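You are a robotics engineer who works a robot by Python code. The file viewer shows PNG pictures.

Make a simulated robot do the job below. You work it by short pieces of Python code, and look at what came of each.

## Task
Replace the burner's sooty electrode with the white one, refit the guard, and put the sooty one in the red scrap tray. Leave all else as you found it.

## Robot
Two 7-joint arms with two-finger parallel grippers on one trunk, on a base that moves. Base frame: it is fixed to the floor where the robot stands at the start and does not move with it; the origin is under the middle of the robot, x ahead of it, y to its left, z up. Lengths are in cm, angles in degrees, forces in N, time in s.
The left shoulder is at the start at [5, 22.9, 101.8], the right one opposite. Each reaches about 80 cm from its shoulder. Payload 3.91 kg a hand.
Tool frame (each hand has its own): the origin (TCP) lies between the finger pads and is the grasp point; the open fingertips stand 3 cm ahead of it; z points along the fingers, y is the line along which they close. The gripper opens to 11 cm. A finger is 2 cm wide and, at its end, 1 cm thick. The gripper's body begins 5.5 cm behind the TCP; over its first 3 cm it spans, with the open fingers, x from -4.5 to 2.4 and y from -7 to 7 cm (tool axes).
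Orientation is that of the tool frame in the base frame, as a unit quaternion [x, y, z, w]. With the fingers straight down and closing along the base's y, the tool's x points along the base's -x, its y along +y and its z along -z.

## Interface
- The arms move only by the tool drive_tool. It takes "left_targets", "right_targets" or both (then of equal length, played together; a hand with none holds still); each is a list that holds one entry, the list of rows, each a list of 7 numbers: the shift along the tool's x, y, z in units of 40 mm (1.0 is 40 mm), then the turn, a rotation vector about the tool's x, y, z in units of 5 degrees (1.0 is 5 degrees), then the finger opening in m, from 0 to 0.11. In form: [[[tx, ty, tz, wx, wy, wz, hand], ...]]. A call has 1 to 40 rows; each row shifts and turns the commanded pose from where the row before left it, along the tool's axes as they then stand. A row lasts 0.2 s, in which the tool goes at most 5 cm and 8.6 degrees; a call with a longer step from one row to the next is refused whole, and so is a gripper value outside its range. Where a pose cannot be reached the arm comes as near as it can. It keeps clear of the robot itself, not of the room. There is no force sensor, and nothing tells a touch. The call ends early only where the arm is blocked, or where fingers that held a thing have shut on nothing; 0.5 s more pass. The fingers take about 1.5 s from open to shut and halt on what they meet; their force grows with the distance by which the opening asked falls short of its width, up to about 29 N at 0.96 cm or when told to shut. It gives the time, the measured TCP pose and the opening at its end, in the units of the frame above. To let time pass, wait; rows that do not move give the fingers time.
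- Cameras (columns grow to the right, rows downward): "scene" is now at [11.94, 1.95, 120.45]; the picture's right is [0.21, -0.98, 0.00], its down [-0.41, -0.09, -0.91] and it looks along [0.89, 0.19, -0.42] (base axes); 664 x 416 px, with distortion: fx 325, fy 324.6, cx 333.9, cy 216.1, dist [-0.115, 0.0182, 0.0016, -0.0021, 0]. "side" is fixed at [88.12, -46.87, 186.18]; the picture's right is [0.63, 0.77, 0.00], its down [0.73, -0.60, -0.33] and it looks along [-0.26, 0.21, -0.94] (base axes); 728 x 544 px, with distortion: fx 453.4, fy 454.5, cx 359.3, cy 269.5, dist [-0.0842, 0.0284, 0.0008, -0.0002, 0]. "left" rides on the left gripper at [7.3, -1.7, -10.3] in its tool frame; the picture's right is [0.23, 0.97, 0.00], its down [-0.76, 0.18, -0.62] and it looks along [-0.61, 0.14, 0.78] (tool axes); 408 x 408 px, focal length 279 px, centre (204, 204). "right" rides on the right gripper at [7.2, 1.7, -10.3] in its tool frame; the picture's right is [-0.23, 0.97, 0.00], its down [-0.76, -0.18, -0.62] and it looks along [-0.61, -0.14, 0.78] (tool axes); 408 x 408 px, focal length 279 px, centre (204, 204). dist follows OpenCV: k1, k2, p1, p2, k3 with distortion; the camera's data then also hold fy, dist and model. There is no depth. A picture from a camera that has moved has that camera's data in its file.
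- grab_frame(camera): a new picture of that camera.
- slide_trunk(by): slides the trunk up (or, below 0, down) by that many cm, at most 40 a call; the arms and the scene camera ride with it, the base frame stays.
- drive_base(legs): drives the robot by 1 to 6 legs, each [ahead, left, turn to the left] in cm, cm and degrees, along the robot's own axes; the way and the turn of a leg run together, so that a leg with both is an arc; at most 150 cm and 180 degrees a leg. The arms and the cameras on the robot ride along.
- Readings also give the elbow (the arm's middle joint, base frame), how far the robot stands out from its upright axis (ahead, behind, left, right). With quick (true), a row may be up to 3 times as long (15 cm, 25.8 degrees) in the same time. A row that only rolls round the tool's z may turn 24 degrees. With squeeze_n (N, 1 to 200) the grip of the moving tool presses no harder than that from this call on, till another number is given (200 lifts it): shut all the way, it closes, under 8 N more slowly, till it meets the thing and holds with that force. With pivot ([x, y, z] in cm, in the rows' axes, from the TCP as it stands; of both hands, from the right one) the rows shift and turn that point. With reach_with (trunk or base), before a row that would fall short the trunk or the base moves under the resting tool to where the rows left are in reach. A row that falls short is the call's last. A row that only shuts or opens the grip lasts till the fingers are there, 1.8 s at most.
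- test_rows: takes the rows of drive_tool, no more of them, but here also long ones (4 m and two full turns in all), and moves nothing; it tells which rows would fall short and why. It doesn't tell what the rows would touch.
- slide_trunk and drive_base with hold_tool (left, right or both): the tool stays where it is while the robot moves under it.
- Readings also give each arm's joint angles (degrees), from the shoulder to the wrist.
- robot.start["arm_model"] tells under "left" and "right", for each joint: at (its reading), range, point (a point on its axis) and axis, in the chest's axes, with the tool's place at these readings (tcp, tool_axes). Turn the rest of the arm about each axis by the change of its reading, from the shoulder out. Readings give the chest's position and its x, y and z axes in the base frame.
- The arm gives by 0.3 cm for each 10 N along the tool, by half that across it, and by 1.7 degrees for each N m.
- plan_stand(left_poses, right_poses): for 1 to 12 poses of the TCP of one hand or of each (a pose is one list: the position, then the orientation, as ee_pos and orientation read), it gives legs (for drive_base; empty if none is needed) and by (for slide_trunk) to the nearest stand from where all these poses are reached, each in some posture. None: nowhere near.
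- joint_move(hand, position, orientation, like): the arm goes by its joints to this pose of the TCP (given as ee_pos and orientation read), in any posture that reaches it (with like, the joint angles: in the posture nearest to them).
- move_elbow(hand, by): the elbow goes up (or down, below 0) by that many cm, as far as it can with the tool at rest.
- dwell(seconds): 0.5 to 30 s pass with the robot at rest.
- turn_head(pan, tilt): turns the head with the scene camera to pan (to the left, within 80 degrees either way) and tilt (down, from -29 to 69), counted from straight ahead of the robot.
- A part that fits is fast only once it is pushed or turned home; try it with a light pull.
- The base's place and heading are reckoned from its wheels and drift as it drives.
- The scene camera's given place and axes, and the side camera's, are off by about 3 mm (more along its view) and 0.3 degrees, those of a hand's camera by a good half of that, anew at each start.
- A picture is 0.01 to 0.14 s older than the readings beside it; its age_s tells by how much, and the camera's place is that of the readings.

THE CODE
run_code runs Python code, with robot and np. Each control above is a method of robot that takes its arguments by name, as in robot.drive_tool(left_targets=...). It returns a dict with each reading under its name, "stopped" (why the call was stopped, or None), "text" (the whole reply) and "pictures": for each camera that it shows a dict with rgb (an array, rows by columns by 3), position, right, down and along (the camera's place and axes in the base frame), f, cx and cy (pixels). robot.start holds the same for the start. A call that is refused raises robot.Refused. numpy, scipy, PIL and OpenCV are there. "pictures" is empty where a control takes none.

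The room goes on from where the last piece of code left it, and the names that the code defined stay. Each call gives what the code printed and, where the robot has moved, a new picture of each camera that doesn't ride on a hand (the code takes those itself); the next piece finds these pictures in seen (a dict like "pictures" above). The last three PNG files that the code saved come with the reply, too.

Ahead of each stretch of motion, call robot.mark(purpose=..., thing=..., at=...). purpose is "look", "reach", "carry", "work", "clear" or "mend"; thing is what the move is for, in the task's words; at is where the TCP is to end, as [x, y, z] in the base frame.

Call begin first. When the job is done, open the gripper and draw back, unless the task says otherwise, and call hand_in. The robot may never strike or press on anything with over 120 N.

Request:
begin()

```text
The code runs in /workdir/runs/start0.
t: 0.0
left_ee_pos: [39.98, 11.44, 107.92]
left_orientation: [-0.001, 1.0, 0.0, -0.001]
left_grip_width: 11.0
left_joint angles: [113.2, 29.5, -73.3, 93.8, -65.8, 115.2, -107.0]
left_elbow: [30.68, 36.68, 113.42]
right_ee_pos: [36.26, -20.43, 105.1]
right_orientation: [-0.001, 1.0, 0.0, 0.0]
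right_grip_width: 10.98
right_joint angles: [112.0, 48.5, -73.1, 109.4, -62.8, 115.2, -110.7]
right_elbow: [25.46, -45.01, 110.69]
trunk travel left (down, up): [-23.8, 26.5]
robot x, y, heading: [0.52, 0.01, 0.3]
stands out: [44.6, 29.5, 43.3, 51.6]
chest position: [0.14, 0.02, 101.91]
chest axes: [[1.0, 0.0, 0.0], [0.0, 1.0, 0.0], [0.0, 0.0, 1.0]]
head pan, tilt: [12.3, 24.8]
at 0 s; pictures: scene, side
```

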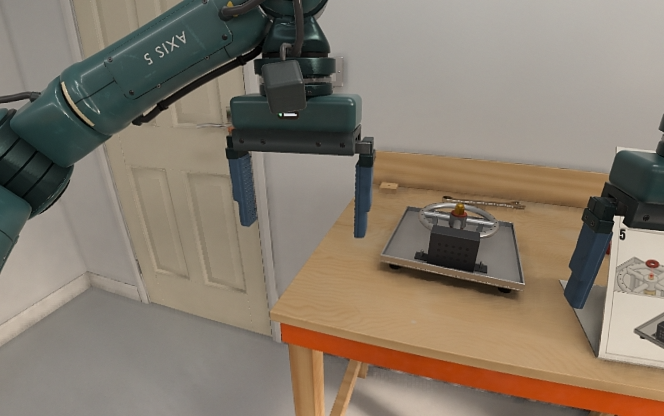

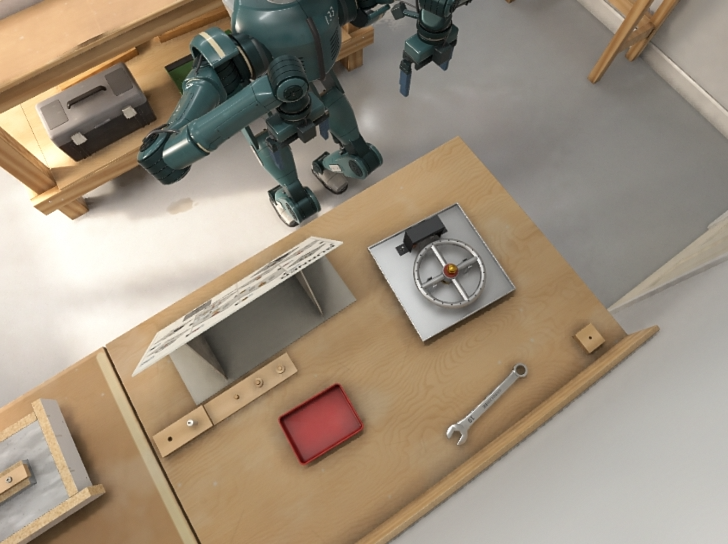

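```python
from PIL import Image
import cv2
print(robot.start.keys())
print(robot.start['text'])
print(robot.start['arm_model'])
def sv(p,name,box=None,s=1):
    im=Image.fromarray(p['rgb'] if isinstance(p,dict) else p)
    if box: im=im.crop(box)
    im=im.resize((int(im.width*s),int(im.height*s)),Image.BICUBIC)
    im.save(name)
P=robot.start['pictures']
print({k:{a:b for a,b in v.items() if a!='rgb'} for k,v in P.items()})
sv(P['side'],'a.png',(350,180,550,360),5)
sv(P['side'],'b.png',(120,220,380,480),4)
sv(P['scene'],'c.png',(370,170,540,310),6)
```

```text
dict_keys(['stopped', 'text', 't', 'left_ee_pos', 'left_orientation', 'left_grip_width', 'left_joint angles', 'left_elbow', 'right_ee_pos', 'right_orientation', 'right_grip_width', 'right_joint angles', 'right_elbow', 'trunk travel left (down, up)', 'robot x, y, heading', 'stands out', 'chest position', 'chest axes', 'head pan, tilt', 'pictures', 'arm_model'])
t: 0.0
left_ee_pos: [39.98, 11.44, 107.92]
left_orientation: [-0.001, 1.0, 0.0, -0.001]
left_grip_width: 11.0
left_joint angles: [113.2, 29.5, -73.3, 93.8, -65.8, 115.2, -107.0]
left_elbow: [30.68, 36.68, 113.42]
right_ee_pos: [36.26, -20.43, 105.1]
right_orientation: [-0.001, 1.0, 0.0, 0.0]
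right_grip_width: 10.98
right_joint angles: [112.0, 48.5, -73.1, 109.4, -62.8, 115.2, -110.7]
right_elbow: [25.46, -45.01, 110.69]
trunk travel left (down, up): [-23.8, 26.5]
robot x, y, heading: [0.52, 0.01, 0.3]
stands out: [44.6, 29.5, 43.3, 51.6]
chest position: [0.14, 0.02, 101.91]
chest axes: [[1.0, 0.0, 0.0], [0.0, 1.0, 0.0], [0.0, 0.0, 1.0]]
head pan, tilt: [12.3, 24.8]
{'left': {'at': [113.19, 29.45, -73.34, 93.8, -65.77, 115.16, -107.05], 'range': [[-66.0, 170.0], [-23.0, 147.0], [-147.0, 147.0], [2.0, 144.0], [-164.0, 164.0], [-115.0, 115.0], [-172.0, 172.0]], 'point': [[5.0, 16.46, 0.0], [5.0, 22.9, 0.0], [12.44, 27.47, 3.19], [30.45, 36.47, 11.53], [34.65, 29.04, 16.36], [40.08, 11.4, 25.03], [40.09, 11.4, 19.53]], 'axis': [[0.0, -1.0, 0.0], [-0.3939, 0.0, 0.9192], [-0.8004, -0.4917, -0.343], [0.5069, -0.2496, -0.8251], [-0.2664, 0.8649, -0.4253], [0.9556, 0.2946, 0.0005], [-0.0006, 0.0, 1.0]], 'slides': [False, False, False, False, False, False, False], 'tcp': [40.1, 11.4, 6.03], 'tool_axes': [[-1.0, -0.0015, -0.0006], [-0.0015, 1.0, 0.0], [0.0006, 0.0, -1.0]]}, 'right': {'at': [112.03, 48.51, -73.1, 109.42, -62.82, 115.16, -110.68], 'range': [[-66.0, 170.0], [-23.0, 147.0], [-147.0, 147.0], [2.0, 144.0], [-164.0, 164.0], [-115.0, 115.0], [-172.0, 172.0]], 'point': [[5.0, -16.46, 0.0], [5.0, -22.9, 0.0], [10.71, -29.87, 2.31], [25.15, -44.85, 8.78], [29.74, -37.71, 13.69], [36.26, -20.44, 22.36], [36.26, -20.44, 16.86]], 'axis': [[0.0, -1.0, 0.0], [0.3751, 0.0, -0.927], [0.6141, -0.7491, 0.2485], [-0.5607, -0.1926, 0.8053], [0.3196, 0.8469, 0.4251], [-0.9356, 0.353, 0.0001], [-0.0001, -0.0001, -1.0]], 'slides': [False, False, False, False, False, False, False], 'tcp': [36.26, -20.44, 3.36], 'tool_axes': [[-1.0, -0.0001, 0.0001], [-0.0001, 1.0, -0.0001], [-0.0001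, -0.0001, -1.0]]}}
{'scene': {'position': array([ 11.94,   1.95, 120.45]), 'right': array([ 0.2122, -0.9772,  0.    ]), 'down': array([-0.4105, -0.0891, -0.9075]), 'along': array([ 0.8868,  0.1925, -0.4201]), 'f': 325.0, 'cx': 333.9, 'cy': 216.1, 'fy': 324.6, 'dist': array([-0.115 ,  0.0182,  0.0016, -0.0021,  0.    ]), 'model': 'radial', 'age_s': 0.023}, 'right': {'position': array([ 28.96, -18.69, 115.47]), 'right': array([2.278e-01, 9.737e-01, 8.000e-04]), 'down': array([ 0.7612, -0.1786,  0.6234]), 'along': array([ 0.6071, -0.1414, -0.7819]), 'f': 278.6, 'cx': 204.0, 'cy': 204.0, 'age_s': 0.035}, 'left': {'position': array([ 32.75,   9.64, 118.11]), 'right': array([-2.282e-01,  9.736e-01,  4.000e-04]), 'down': array([0.7616, 0.1782, 0.623 ]), 'along': array([ 0.6065,  0.1425, -0.7822]), 'f': 278.6, 'cx': 204.0, 'cy': 204.0, 'age_s': 0.049}, 'side': {'position': array([ 88.12, -46.87, 186.18]), 'right': array([0.6345, 0.773 , 0.    ]), 'down': array([ 0.7287, -0.5981, -0.3334]), 'along': array([-0.2577,  0.2115, -0.9428]), 'f': 453.4, 'cx': 359.3, 'cy': 269.5, 'fy': 454.5, 'dist': array([-0.0842,  0.0284,  0.0008, -0.0002,  0.    ]), 'model': 'radial', 'age_s': 0.11}}
at 0 s; pictures: a.png, b.png, c.png
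```

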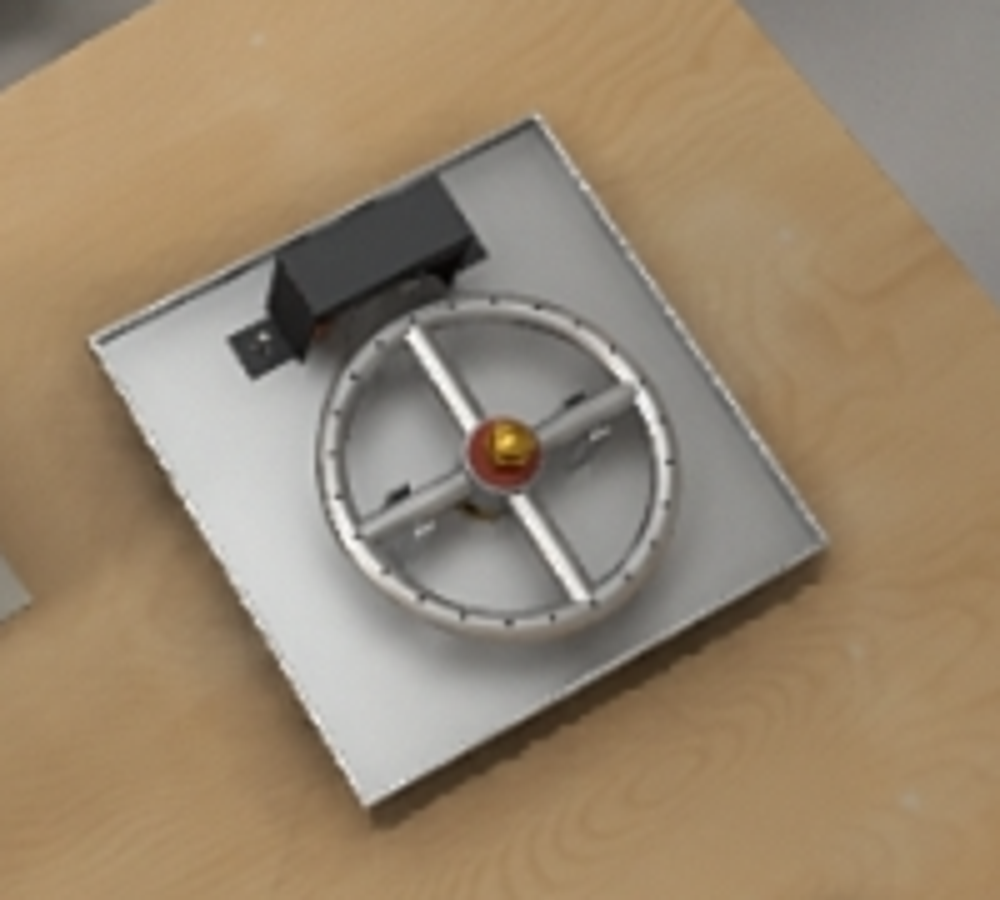

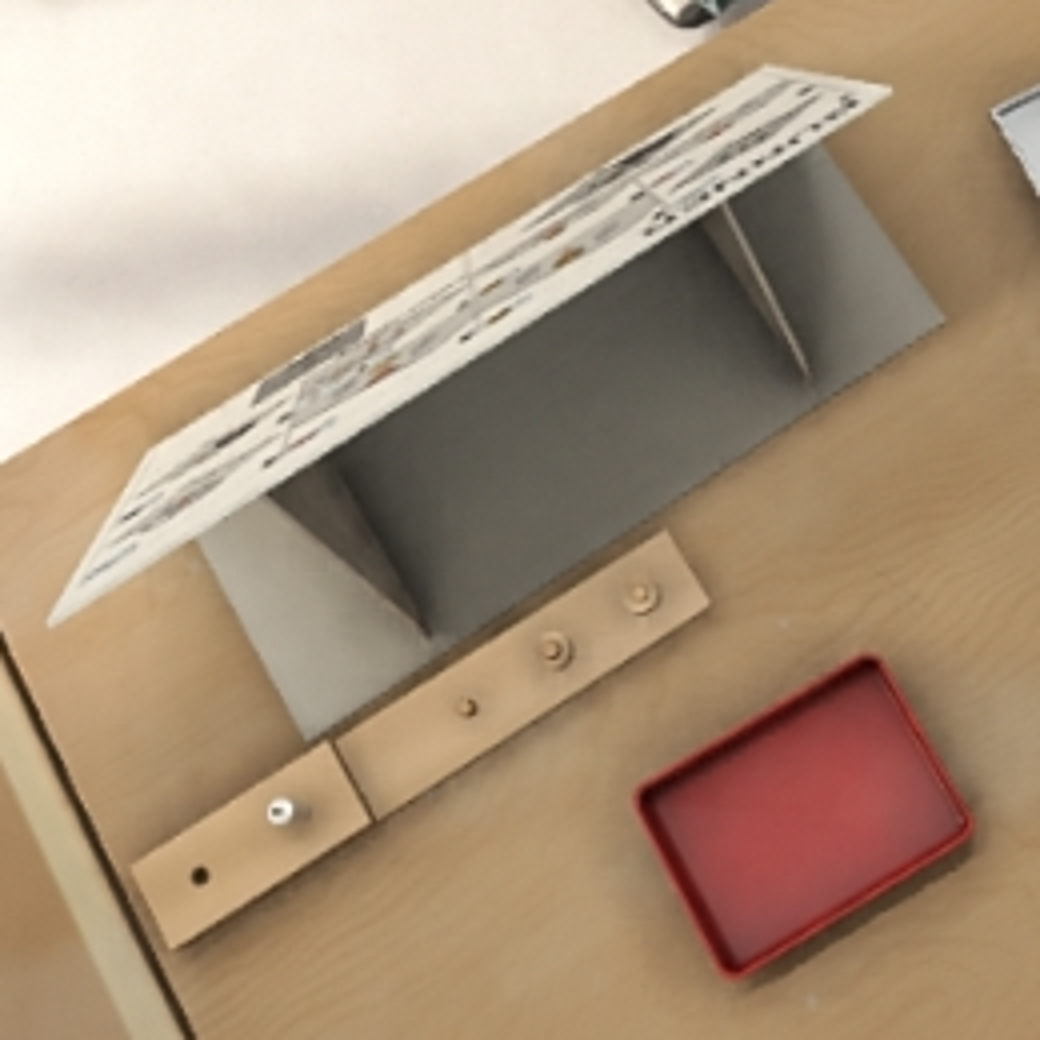

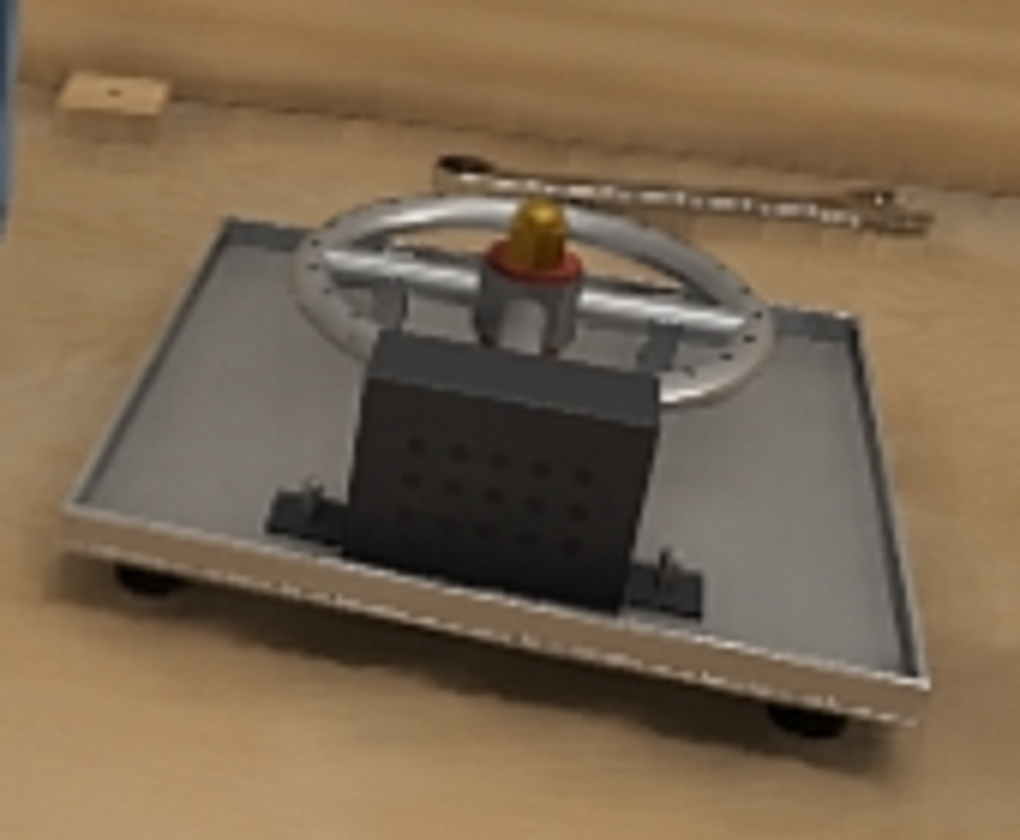

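```python
sv(P['left'],'a.png',None,2.4)
sv(P['right'],'b.png',None,2.4)
```

```text
at 0 s; pictures: a.png, b.png
```

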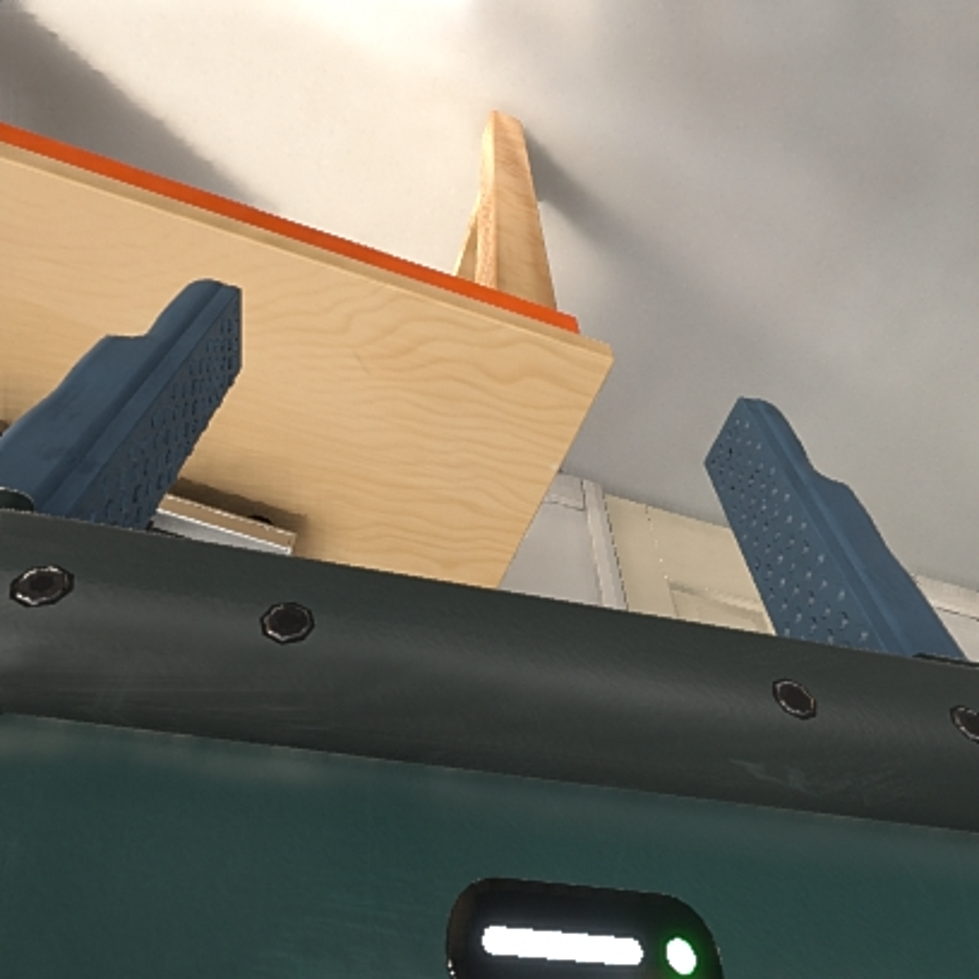

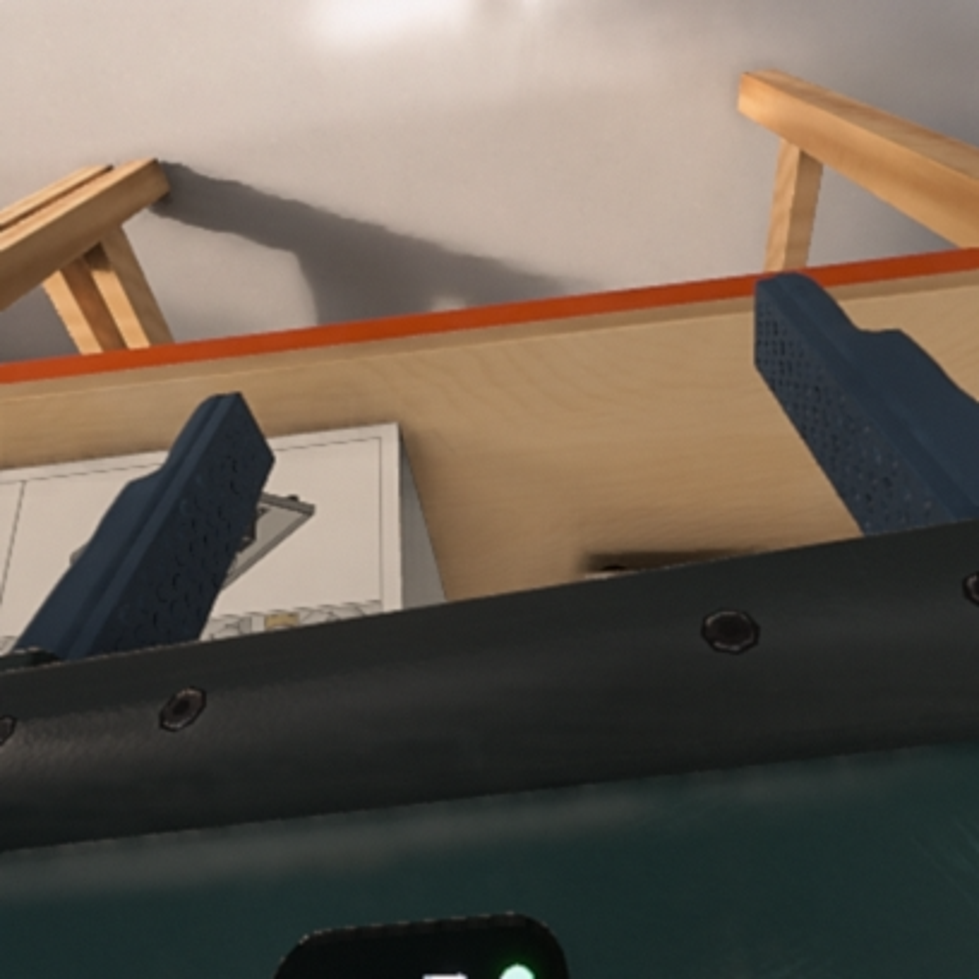

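```python
from scipy.spatial.transform import Rotation as Rot
def K_of(p):
    return np.array([[p['f'],0,p['cx']],[0,p.get('fy',p['f']),p['cy']],[0,0,1.]])
def ray(p,u,v):
    d=p.get('dist',None)
    if d is None: d=np.zeros(5)
    x=cv2.undistortPointsIter(np.array([[[u,v]]],float),K_of(p),np.array(d,float),None,None,(3,100,1e-9))[0,0]
    r=x[0]*np.array(p['right'])+x[1]*np.array(p['down'])+np.array(p['along'])
    return np.array(p['position'],float),r/np.linalg.norm(r)
def onz(p,u,v,z):
    o,r=ray(p,u,v); return o+r*(z-o[2])/r[2]
def proj(p,X):
    X=np.atleast_2d(np.array(X,float))-p['position']
    C=np.stack([X@p['right'],X@p['down'],X@p['along']],1)
    d=p.get('dist',None)
    if d is None: d=np.zeros(5)
    return cv2.projectPoints(C,np.zeros(3),np.zeros(3),K_of(p),np.array(d,float))[0][:,0]
def tri(*obs):
    A=np.zeros((3,3));b=np.zeros(3);rs=[]
    for p,u,v in obs:
        o,r=ray(p,u,v);M=np.eye(3)-np.outer(r,r);A+=M;b+=M@o;rs.append((o,M))
    X=np.linalg.solve(A,b)
    return X.round(2),[round(float(np.linalg.norm(M@(X-o))),2) for o,M in rs]
S0=P['scene'];D0=P['side']
def cs(u,v): return (S0,370+(u+.5)/6-.5,170+(v+.5)/6-.5)
def ca(u,v): return (D0,350+(u+.5)/5-.5,180+(v+.5)/5-.5)
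print('table corner',tri((S0,271,313),(D0,458,137)))
print('pan FL',tri(cs(68,510),ca(537,116)))
print('pan FR',tri(cs(928,683),ca(91,343)))
print('pan BR',tri(cs(860,315),ca(368,805)))
print('pan BL',tri(cs(225,220),ca(828,543)))
print('guard top FL',tri(cs(367,375),ca(438,174)))
print('guard top FR',tri(cs(658,424),ca(279,256)))
print('guard top BR',tri(cs(659,376),ca(314,316)))
print('guard top BL',tri(cs(383,332),ca(474,234)))
print('nut',tri(cs(540,205),ca(512,440)))
print('pin R',tri(cs(666,552),ca(264,337)))
robot.mark(purpose='look',thing='instruction board',at=[36.26,-20.43,105.1])
r=robot.turn_head(pan=-40,tilt=26)
print(r['text'])
```

```text
table corner (array([48.35, 19.9 , 85.34]), [0.09, 0.09])
pan FL (array([63.39,  4.14, 89.07]), [0.19, 0.19])
pan FR (array([ 58.93, -20.04,  89.11]), [0.26, 0.26])
pan BR (array([ 83.  , -24.55,  89.33]), [0.25, 0.25])
pan BL (array([87.45, -0.38, 89.06]), [0.25, 0.25])
guard top FL (array([64.03, -4.18, 94.33]), [0.16, 0.16])
guard top FR (array([ 62.57, -12.32,  94.35]), [0.28, 0.28])
guard top BR (array([ 65.71, -12.97,  94.3 ]), [0.33, 0.33])
guard top BL (array([67.21, -4.87, 94.24]), [0.2, 0.2])
nut (array([ 75.62, -10.62,  95.48]), [0.34, 0.34])
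pin R (array([ 63.85, -13.73,  89.47]), [0.3, 0.3])
t: 1.6
left_ee_pos: [39.97, 11.44, 107.92]
left_orientation: [-0.001, 1.0, 0.0, -0.001]
left_grip_width: 11.0
left_joint angles: [113.2, 29.5, -73.3, 93.8, -65.8, 115.2, -107.0]
left_elbow: [30.68, 36.68, 113.42]
right_ee_pos: [36.26, -20.43, 105.1]
right_orientation: [-0.001, 1.0, 0.0, 0.0]
right_grip_width: 10.98
right_joint angles: [112.0, 48.5, -73.1, 109.4, -62.8, 115.2, -110.7]
right_elbow: [25.46, -45.01, 110.69]
trunk travel left (down, up): [-23.8, 26.5]
robot x, y, heading: [0.52, 0.01, 0.3]
stands out: [44.6, 29.5, 43.3, 51.6]
chest position: [0.14, 0.02, 101.91]
chest axes: [[1.0, 0.0, 0.0], [0.0, 1.0, 0.0], [0.0, 0.0, 1.0]]
head pan, tilt: [-40.0, 25.9]
at 2 s; pictures: scene, side
```

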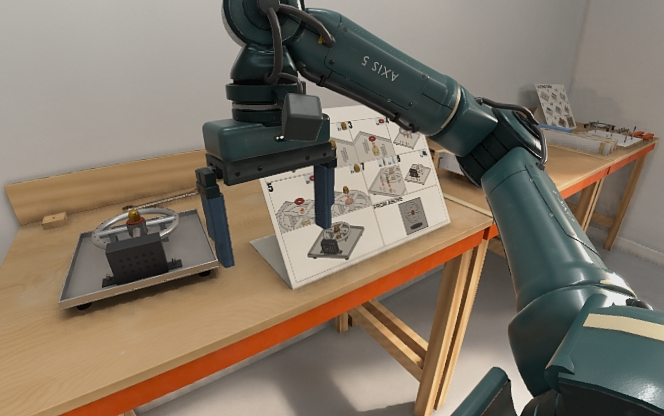

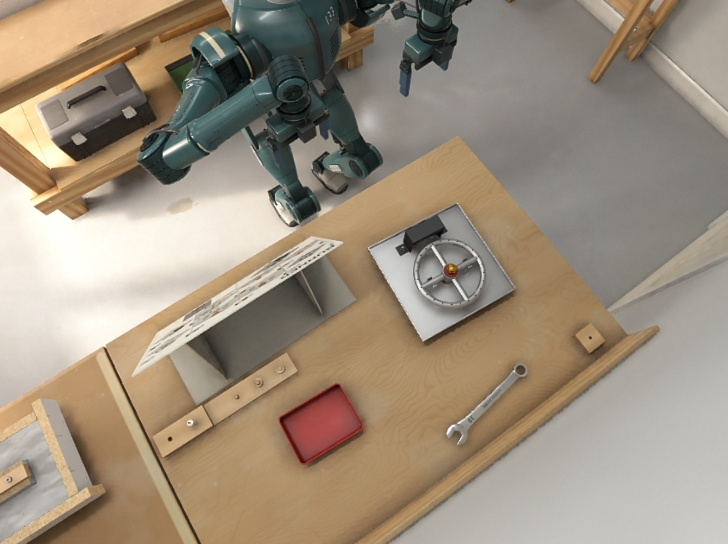

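```python
S1=seen['scene'];D1=seen['side']
sv(S1,'a.png',(250,95,460,295),5.5)
sv(S1,'b.png',(50,185,230,320),6)
print({a:b for a,b in S1.items() if a!='rgb'})
for n,(u,v,z) in dict(tray=(320,424,86),white=(190,423,92),hole=(170,439,88),peg1=(237,397,88),peg2=(259,382,88),peg3=(281,369,88),blk=(590,338,88),boardFL=(311,236,85.3),boardFR=(158,332,85.3),boardBL=(356,300,85.3),boardBR=(196,404,85.3),tabFR=(106,346,85.3),tabBL=(625,336,85.3),wr=(520,370,86),wr2=(455,435,86)).items():
    print(n,onz(D1,u,v,z).round(1))
```

```text
{'position': array([  9.97,  -5.9 , 120.28]), 'right': array([-0.6423, -0.7665,  0.    ]), 'down': array([-0.3351,  0.2808, -0.8994]), 'along': array([ 0.6893, -0.5777, -0.4372]), 'f': 325.0, 'cx': 333.9, 'cy': 216.1, 'fy': 324.6, 'dist': array([-0.115 ,  0.0182,  0.0016, -0.0021,  0.    ]), 'model': 'radial', 'age_s': 0.031}
tray [ 82.1 -52.7  86. ]
white [ 66.  -72.6  92. ]
hole [ 65.1 -78.7  88. ]
peg1 [ 66.9 -62.9  88. ]
peg2 [ 67.3 -57.4  88. ]
peg3 [ 68.1 -52.1  88. ]
blk [106.4   4.7  88. ]
boardFL [ 46.5 -27.8  85.3]
boardFR [ 43.  -69.4  85.3]
boardBL [ 65.8 -29.5  85.3]
boardBR [ 61.9 -71.2  85.3]
tabFR [ 38.1 -80.7  85.3]
tabBL [111.9  12.9  85.3]
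wr [101.3 -11.9  86. ]
wr2 [101.9 -32.2  86. ]
at 2 s; pictures: a.png, b.png
```

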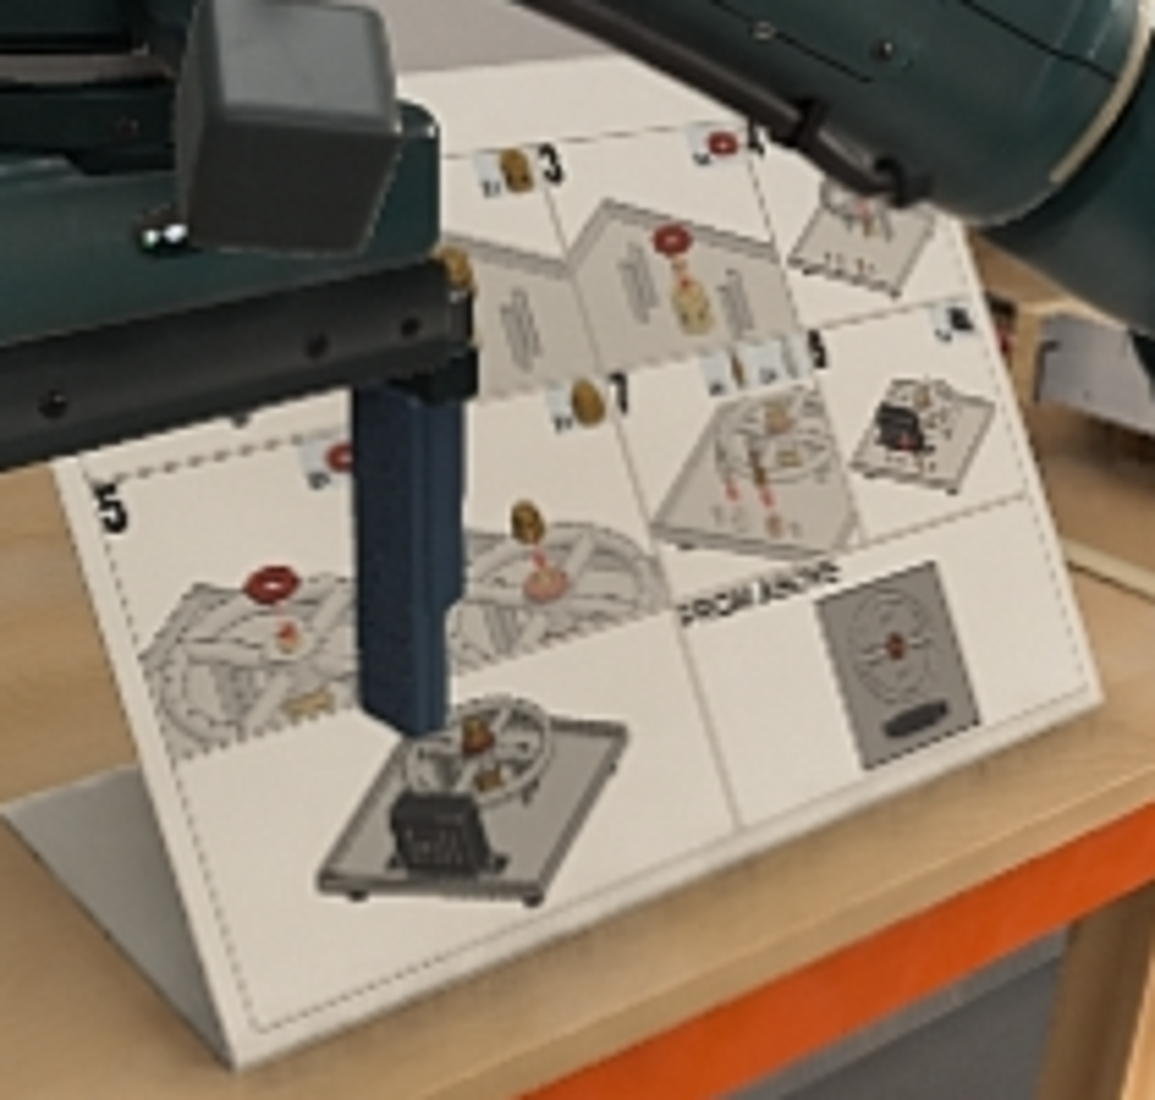

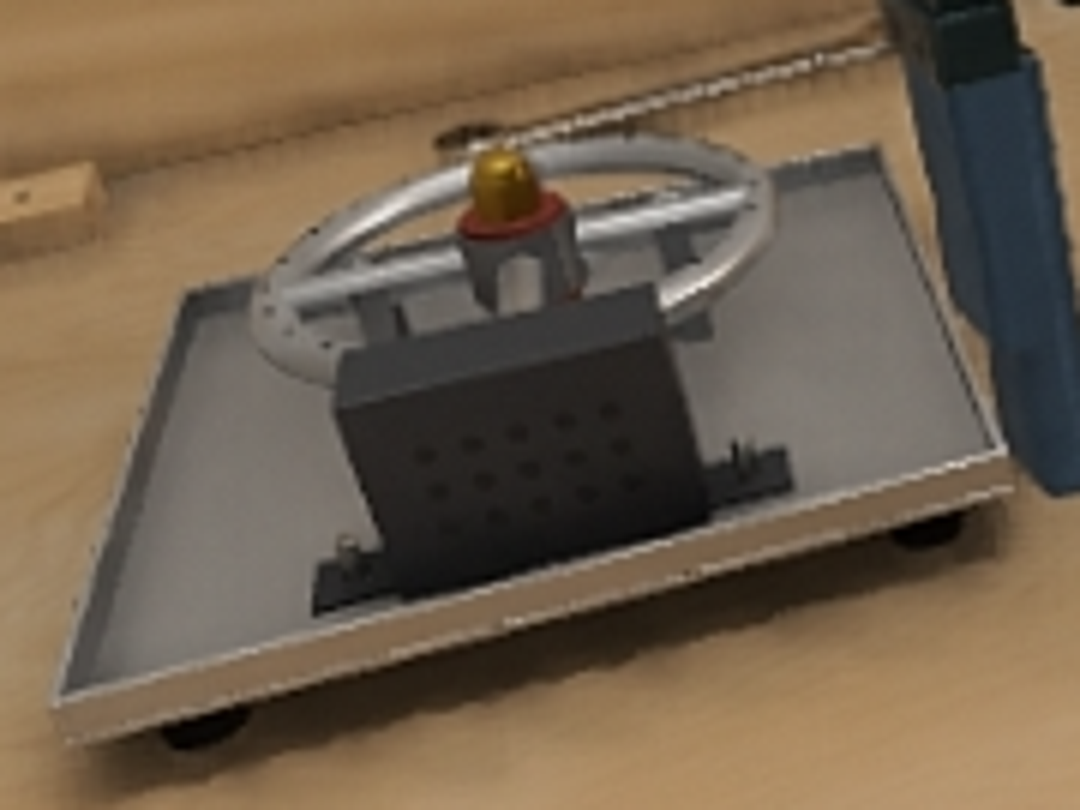

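```python
def c1(u,v): return (S1,250+(u+.5)/5.5-.5,95+(v+.5)/5.5-.5)
def cb(u,v): return (D0,120+(u+.5)/4-.5,220+(v+.5)/4-.5)
print('board bottom L',tri(c1(236,1066),cb(767,66)))
print('board bottom R',tri(c1(1103,700),cb(152,448)))
print('base back L',tri(c1(0,806),cb(945,320)))
for z in range(104,122,2):
    print(z,onz(*cb(892,90),z).round(1),onz(*cb(48,625),z).round(1),onz(*c1(630,56),z).round(1),onz(*c1(400,72),z).round(1))
import inspect
print([m for m in dir(robot) if not m.startswith('_')])
sv(D1,'a.png',(145,390,235,465),12)
sv(D1,'b.png',(385,205,465,270),13)
```

```text
board bottom L (array([ 46.97, -28.01,  86.36]), [0.02, 0.02])
board bottom R (array([ 43.42, -69.18,  86.57]), [0.04, 0.04])
base back L (array([ 65.89, -29.75,  86.19]), [0.09, 0.09])
104 [ 59.2 -27.4 104. ] [ 55.2 -73.3 104. ] [ 108.3 -104.6  104. ] [111.6 -85.3 104. ]
106 [ 59.9 -27.8 106. ] [ 56.  -72.7 106. ] [ 96.2 -92.5 106. ] [ 99.1 -75.5 106. ]
108 [ 60.6 -28.3 108. ] [ 56.8 -72.  108. ] [ 84.1 -80.3 108. ] [ 86.6 -65.8 108. ]
110 [ 61.3 -28.8 110. ] [ 57.6 -71.4 110. ] [ 72.  -68.2 110. ] [ 74.1 -56.  110. ]
112 [ 62.  -29.3 112. ] [ 58.4 -70.7 112. ] [ 60.  -56.1 112. ] [ 61.6 -46.3 112. ]
114 [ 62.7 -29.7 114. ] [ 59.2 -70.1 114. ] [ 47.9 -44.  114. ] [ 49.2 -36.5 114. ]
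116 [ 63.4 -30.2 116. ] [ 60.  -69.5 116. ] [ 35.8 -31.8 116. ] [ 36.7 -26.8 116. ]
118 [ 64.1 -30.7 118. ] [ 60.8 -68.8 118. ] [ 23.7 -19.7 118. ] [ 24.2 -17.  118. ]
120 [ 64.8 -31.2 120. ] [ 61.6 -68.2 120. ] [ 11.7  -7.6 120. ] [ 11.7  -7.3 120. ]
['Refused', 'start']
at 2 s; pictures: a.png, b.png
```

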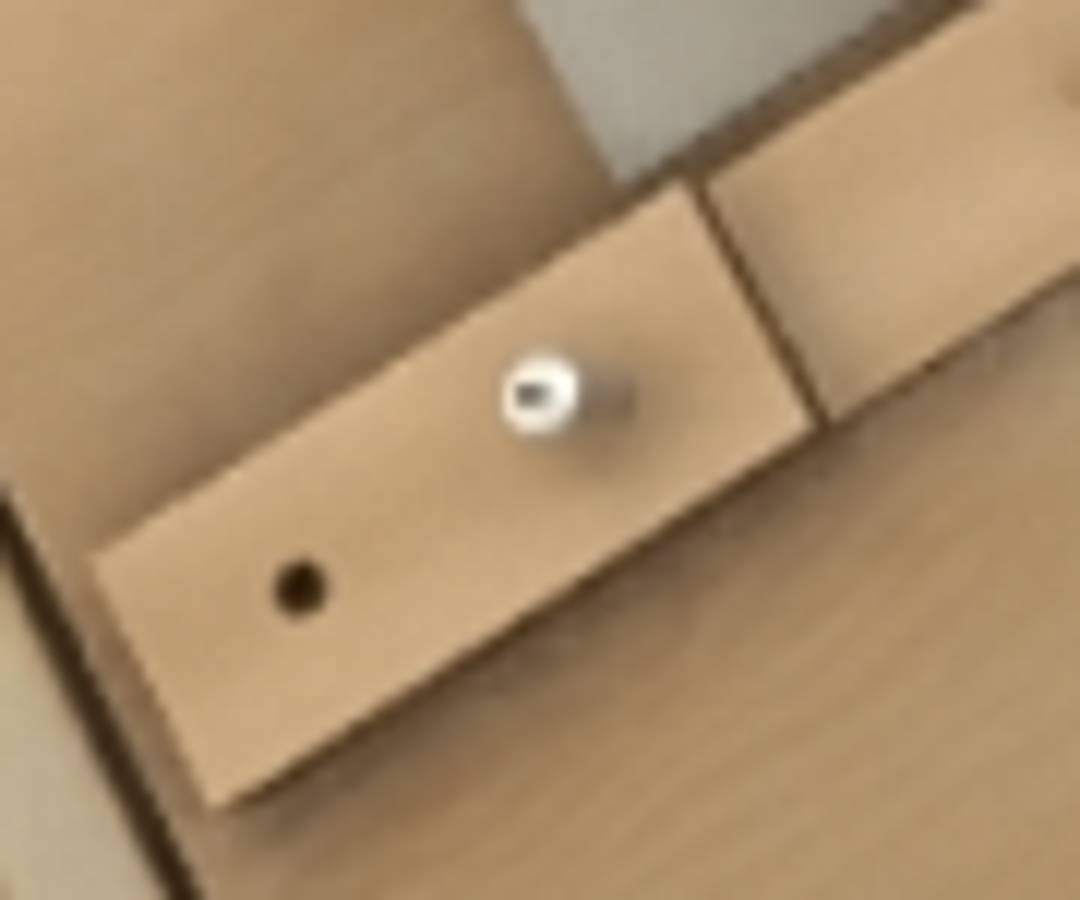

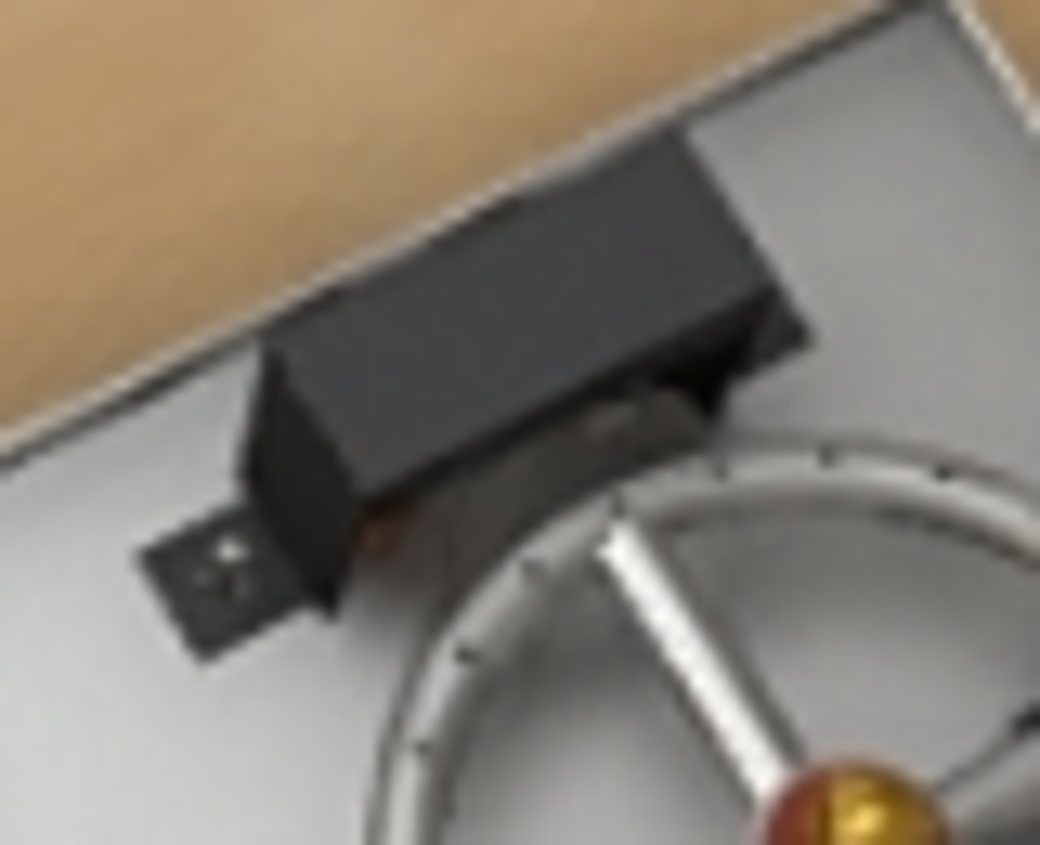

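```python
def onx(p,u,v,x):
    o,r=ray(p,u,v); return o+r*(x-o[0])/r[0]
sv(S0,'a.png',(200,0,400,250),4)
sv(S1,'b.png',(180,0,380,280),4)
sv(D0,'c.png',(130,0,490,240),3)
for uv in [(290,226),(340,195)]: print('foot',onz(D0,*uv,0).round(1))
print('chest',onz(D0,335,60,100).round(1), onz(D0,335,60,90).round(1))
T=np.array([39.98,11.44,107.92])
for n,(u,v,x) in dict(bodyTL=(230,97,37.6),bodyTR=(362,97,37.6),railBR=(359,154,37.6),railBL=(232,150,37.6),camBL=(268,112,31.5),camBR=(305,110,31.5),camTL=(261,64,31),camTR=(298,61,31),flL=(255,70,40),flR=(337,70,40),tipR=(360,237,39),tipL=(248,226,39),stepR=(370,210,39),carR=(375,150,39)).items():
    print(n,(onx(S0,u,v,x)-T).round(1))
AM=robot.start['arm_model']
def fk(hand,q):
    m=AM[hand];R=np.eye(3);t=np.zeros(3);pts=[]
    for i in range(7):
        p=np.array(m['point'][i]);a=np.array(m['axis'][i]);a=a/np.linalg.norm(a)
        pts.append(R@p+t)
        Ri=Rot.from_rotvec(a*np.radians(q[i]-m['at'][i])).as_matrix()
        t=t+R@(p-Ri@p);R=R@Ri
    return R@np.array(m['tcp'])+t,R@np.array(m['tool_axes']).T,np.array(pts)
def Rdown(yaw=0,tilt=0):
    # yaw about base z; tilt>0: fingers point ahead
    return (Rot.from_euler('z',yaw,degrees=True)*Rot.from_euler('y',180-tilt,degrees=True))
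print(Rdown(0,30).as_matrix().round(2))
print(robot.plan_stand(right_poses=[[66,-72.6,94]+list(Rdown(25).as_quat()),[66,-72.6,100]+list(Rdown(25).as_quat())])['text'])
```

```text
foot [  1.3 -16.1   0. ]
foot [ 3.3 11.2  0. ]
chest [ 18.6   2.5 100. ] [10.5  8.2 90. ]
bodyTL [-2.4  4.9 10.5]
bodyTR [-2.4 -6.1 10.6]
railBR [-2.4 -6.   6.1]
railBL [-2.4  5.3  5.9]
camBL [-8.5 -1.  10.1]
camBR [-8.5 -3.5 10.2]
camTL [-9.  -1.  12.9]
camTR [-9.  -3.3 13. ]
flL [ 0.   3.6 12.6]
flR [ 0.  -3.7 12.5]
tipR [-1.  -6.2 -2.2]
tipL [-1.   5.4 -2.3]
stepR [-1.  -7.   0.7]
carR [-1.  -7.2  6.2]
[[-0.87  0.    0.5 ]
 [ 0.    1.    0.  ]
 [-0.5   0.   -0.87]]
legs: [[22.5, -22.5, 0.0]]
by: 10.0
at 2 s; pictures: scene, side, a.png, b.png, c.png
```

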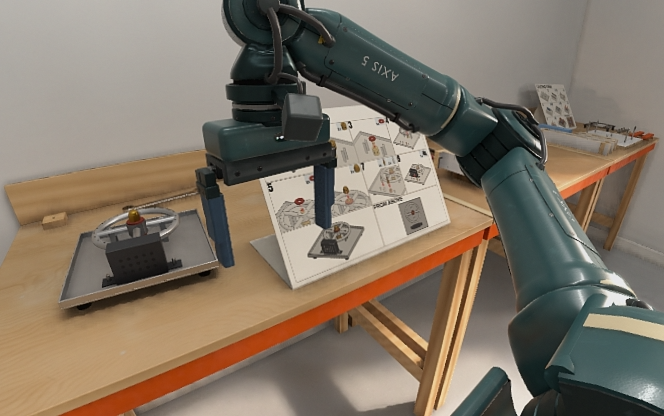

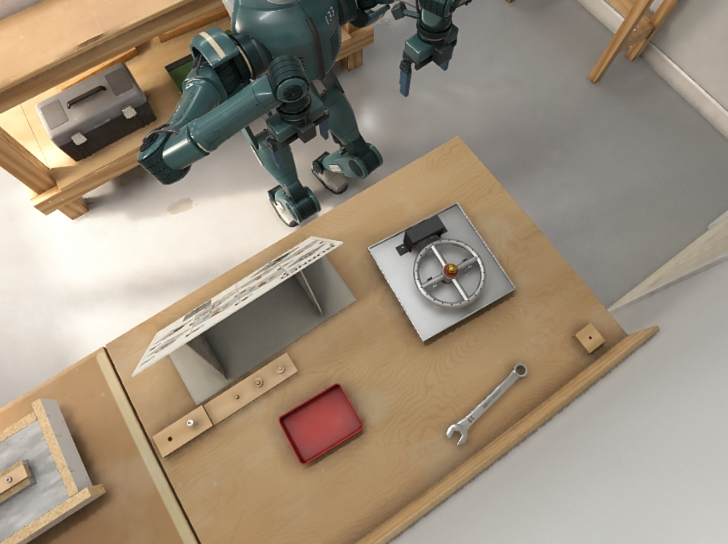

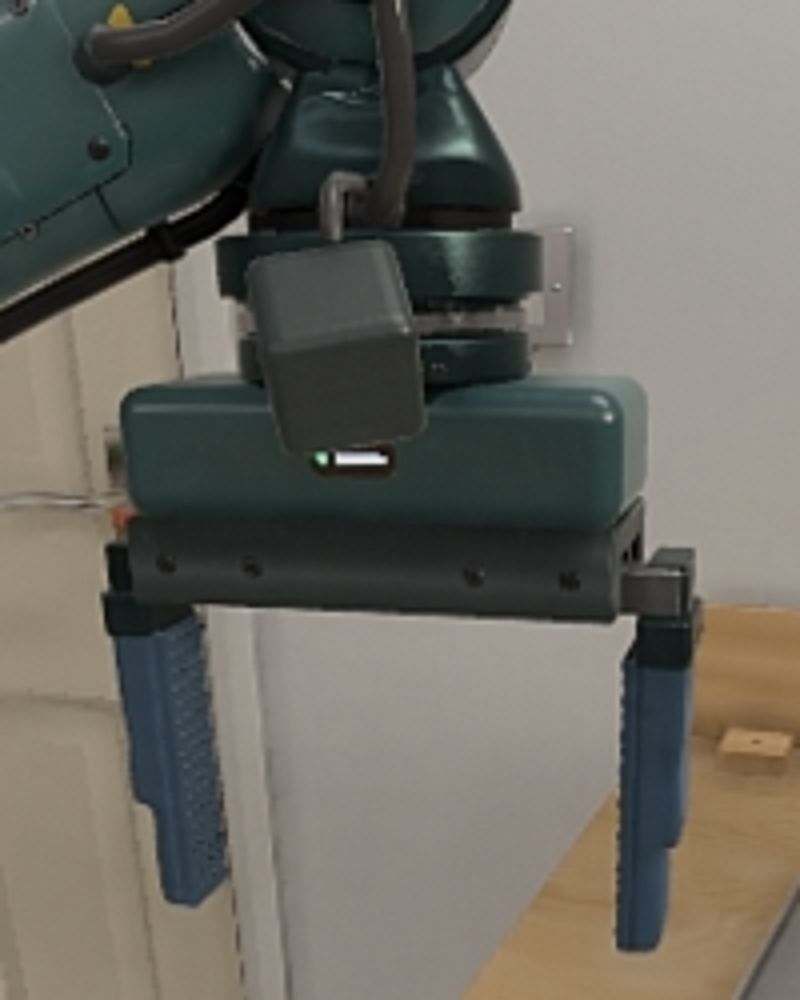

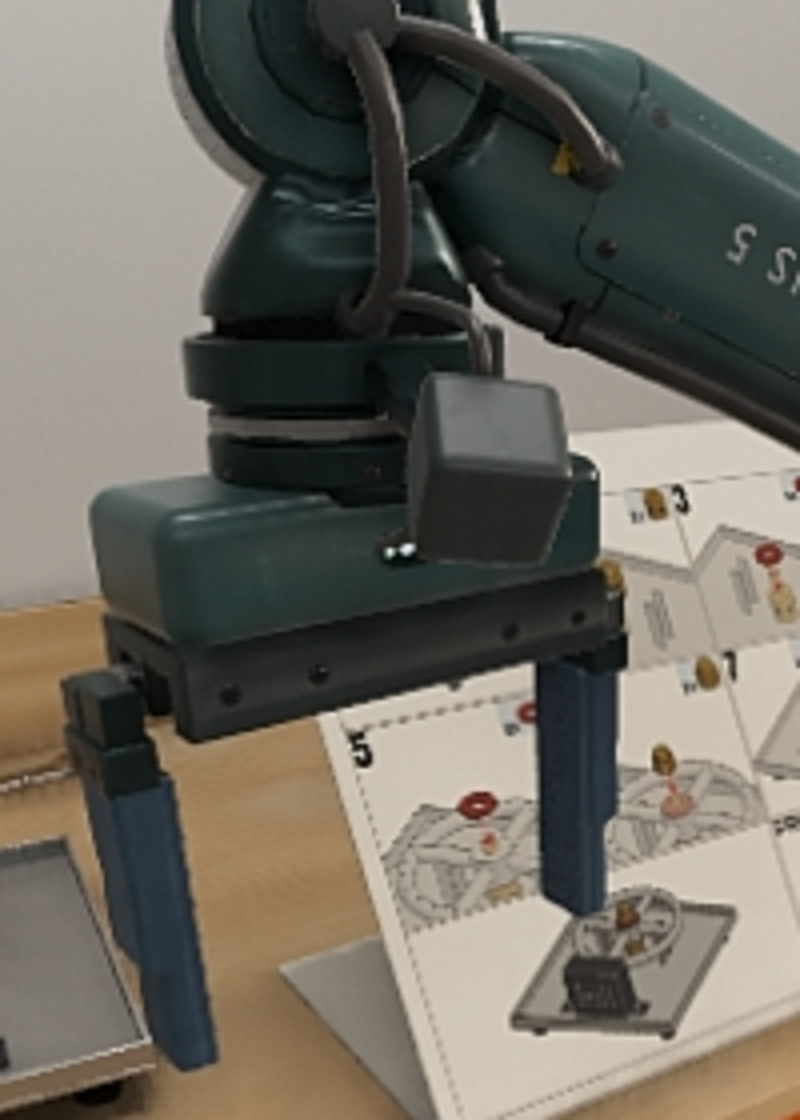

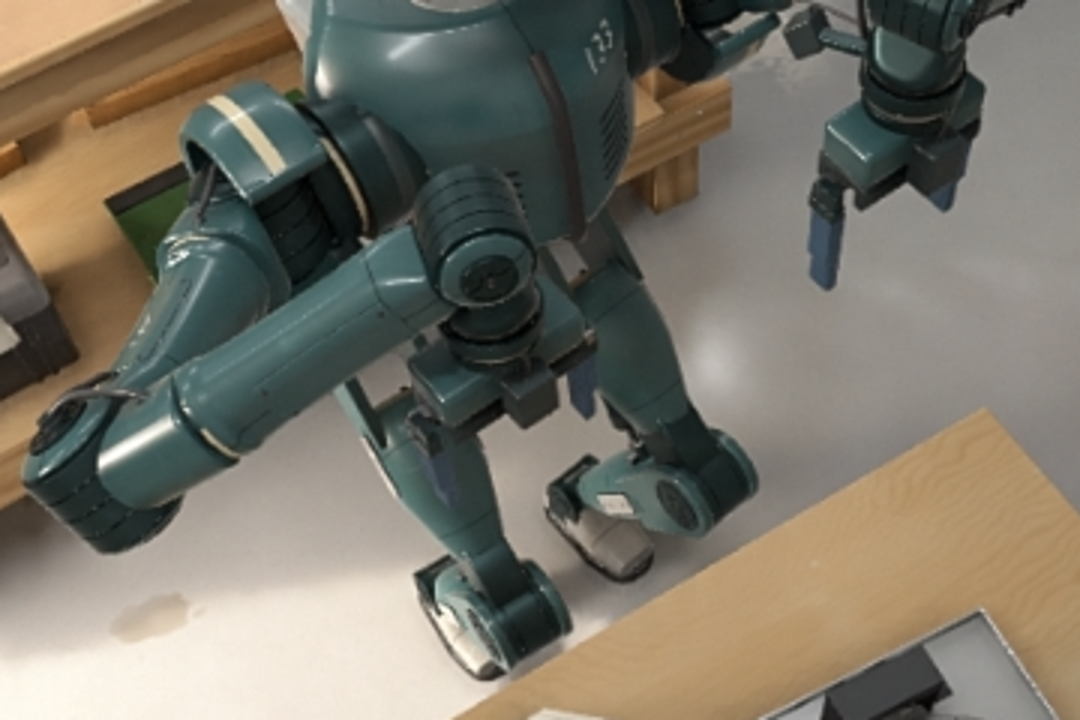

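```python
def ony(p,u,v,y):
    o,r=ray(p,u,v); return o+r*(y-o[1])/r[1]
for z in (25,30,35,40,45):
    print(z,onz(D0,312,214,z).round(1),onz(D0,375,170,z).round(1))
print('leg',onz(S1,457,255,78).round(1),onx(S1,450,262,40).round(1),onx(S1,425,400,40).round(1),onx(S1,478,255,39).round(1))
print('apron',onx(S1,300,315,46).round(1),onx(S1,300,330,46).round(1))
sv(S1,'a.png',(380,60,664,416),3)
```

```text
25 [ 14.3 -10.4  25. ] [14.7 21.7 25. ]
30 [ 16.6 -11.6  30. ] [17.  19.6 30. ]
35 [ 18.9 -12.7  35. ] [19.3 17.5 35. ]
40 [ 21.1 -13.8  40. ] [21.6 15.3 40. ]
45 [ 23.4 -15.   45. ] [23.8 13.2 45. ]
leg [ 40.9 -70.8  78. ] [ 40.  -66.1  78.5] [ 40.  -69.4  23.4] [ 39.  -78.8  75.6]
apron [ 46.  -28.5  80.9] [ 46.  -28.3  77.5]
at 2 s; pictures: a.png
```

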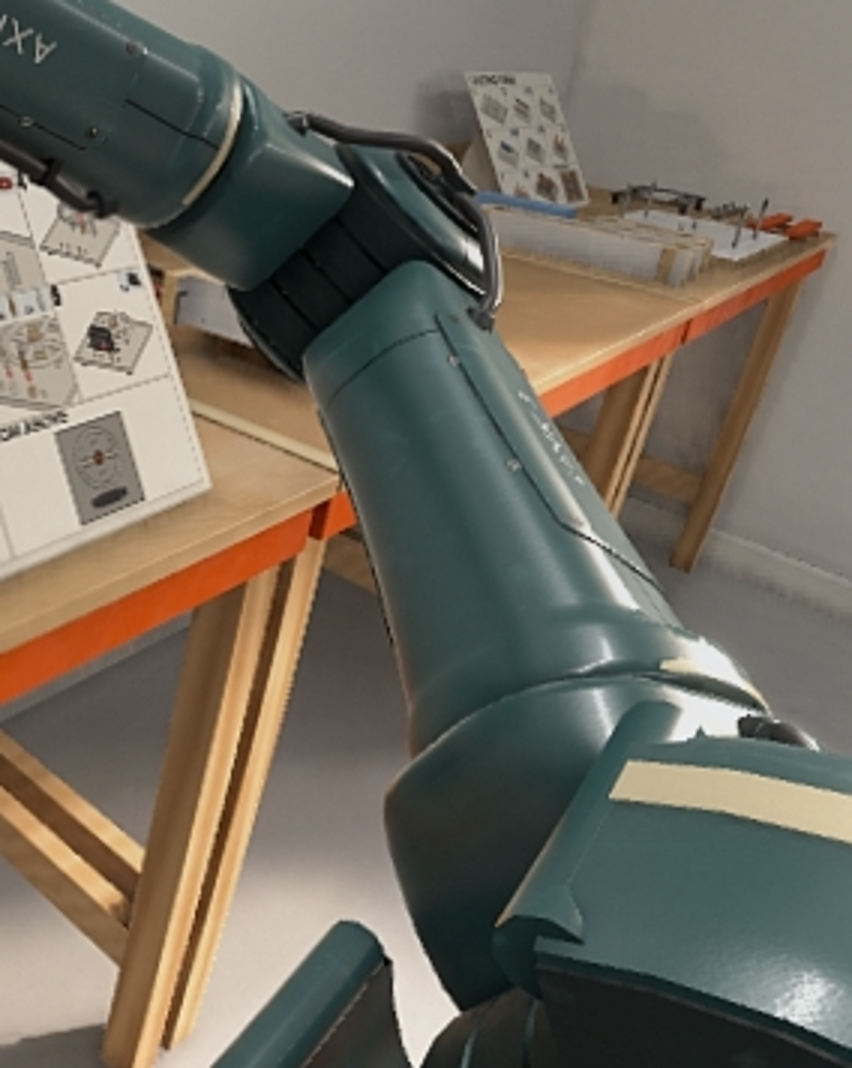

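```python
robot.mark(purpose='reach',thing='white electrode',at=[66,-72.6,94])
r=robot.slide_trunk(by=14)
r=robot.drive_base(legs=[[10,-68,0]])
print(r['stopped'])
r=robot.turn_head(pan=8,tilt=42)
print(r['text'])
```

```text
None
t: 11.9
left_ee_pos: [49.8, -56.86, 121.83]
left_orientation: [-0.003, 1.0, 0.0, 0.0]
left_grip_width: 11.0
left_joint angles: [113.0, 29.5, -73.2, 93.9, -65.9, 115.2, -107.0]
left_elbow: [39.91, -31.79, 127.44]
right_ee_pos: [46.1, -88.7, 119.15]
right_orientation: [-0.003, 1.0, 0.0, 0.0]
right_grip_width: 10.98
right_joint angles: [111.9, 48.5, -73.0, 109.5, -62.9, 115.2, -110.7]
right_elbow: [35.08, -112.96, 124.7]
trunk travel left (down, up): [-37.9, 12.4]
robot x, y, heading: [9.61, -68.71, 0.2]
stands out: [44.6, 29.5, 43.3, 51.6]
chest position: [9.66, -68.43, 115.91]
chest axes: [[1.0, 0.0045, 0.0], [-0.0045, 1.0, 0.0], [0.0, 0.0, 1.0]]
head pan, tilt: [8.0, 42.0]
at 12 s; pictures: scene, side
```

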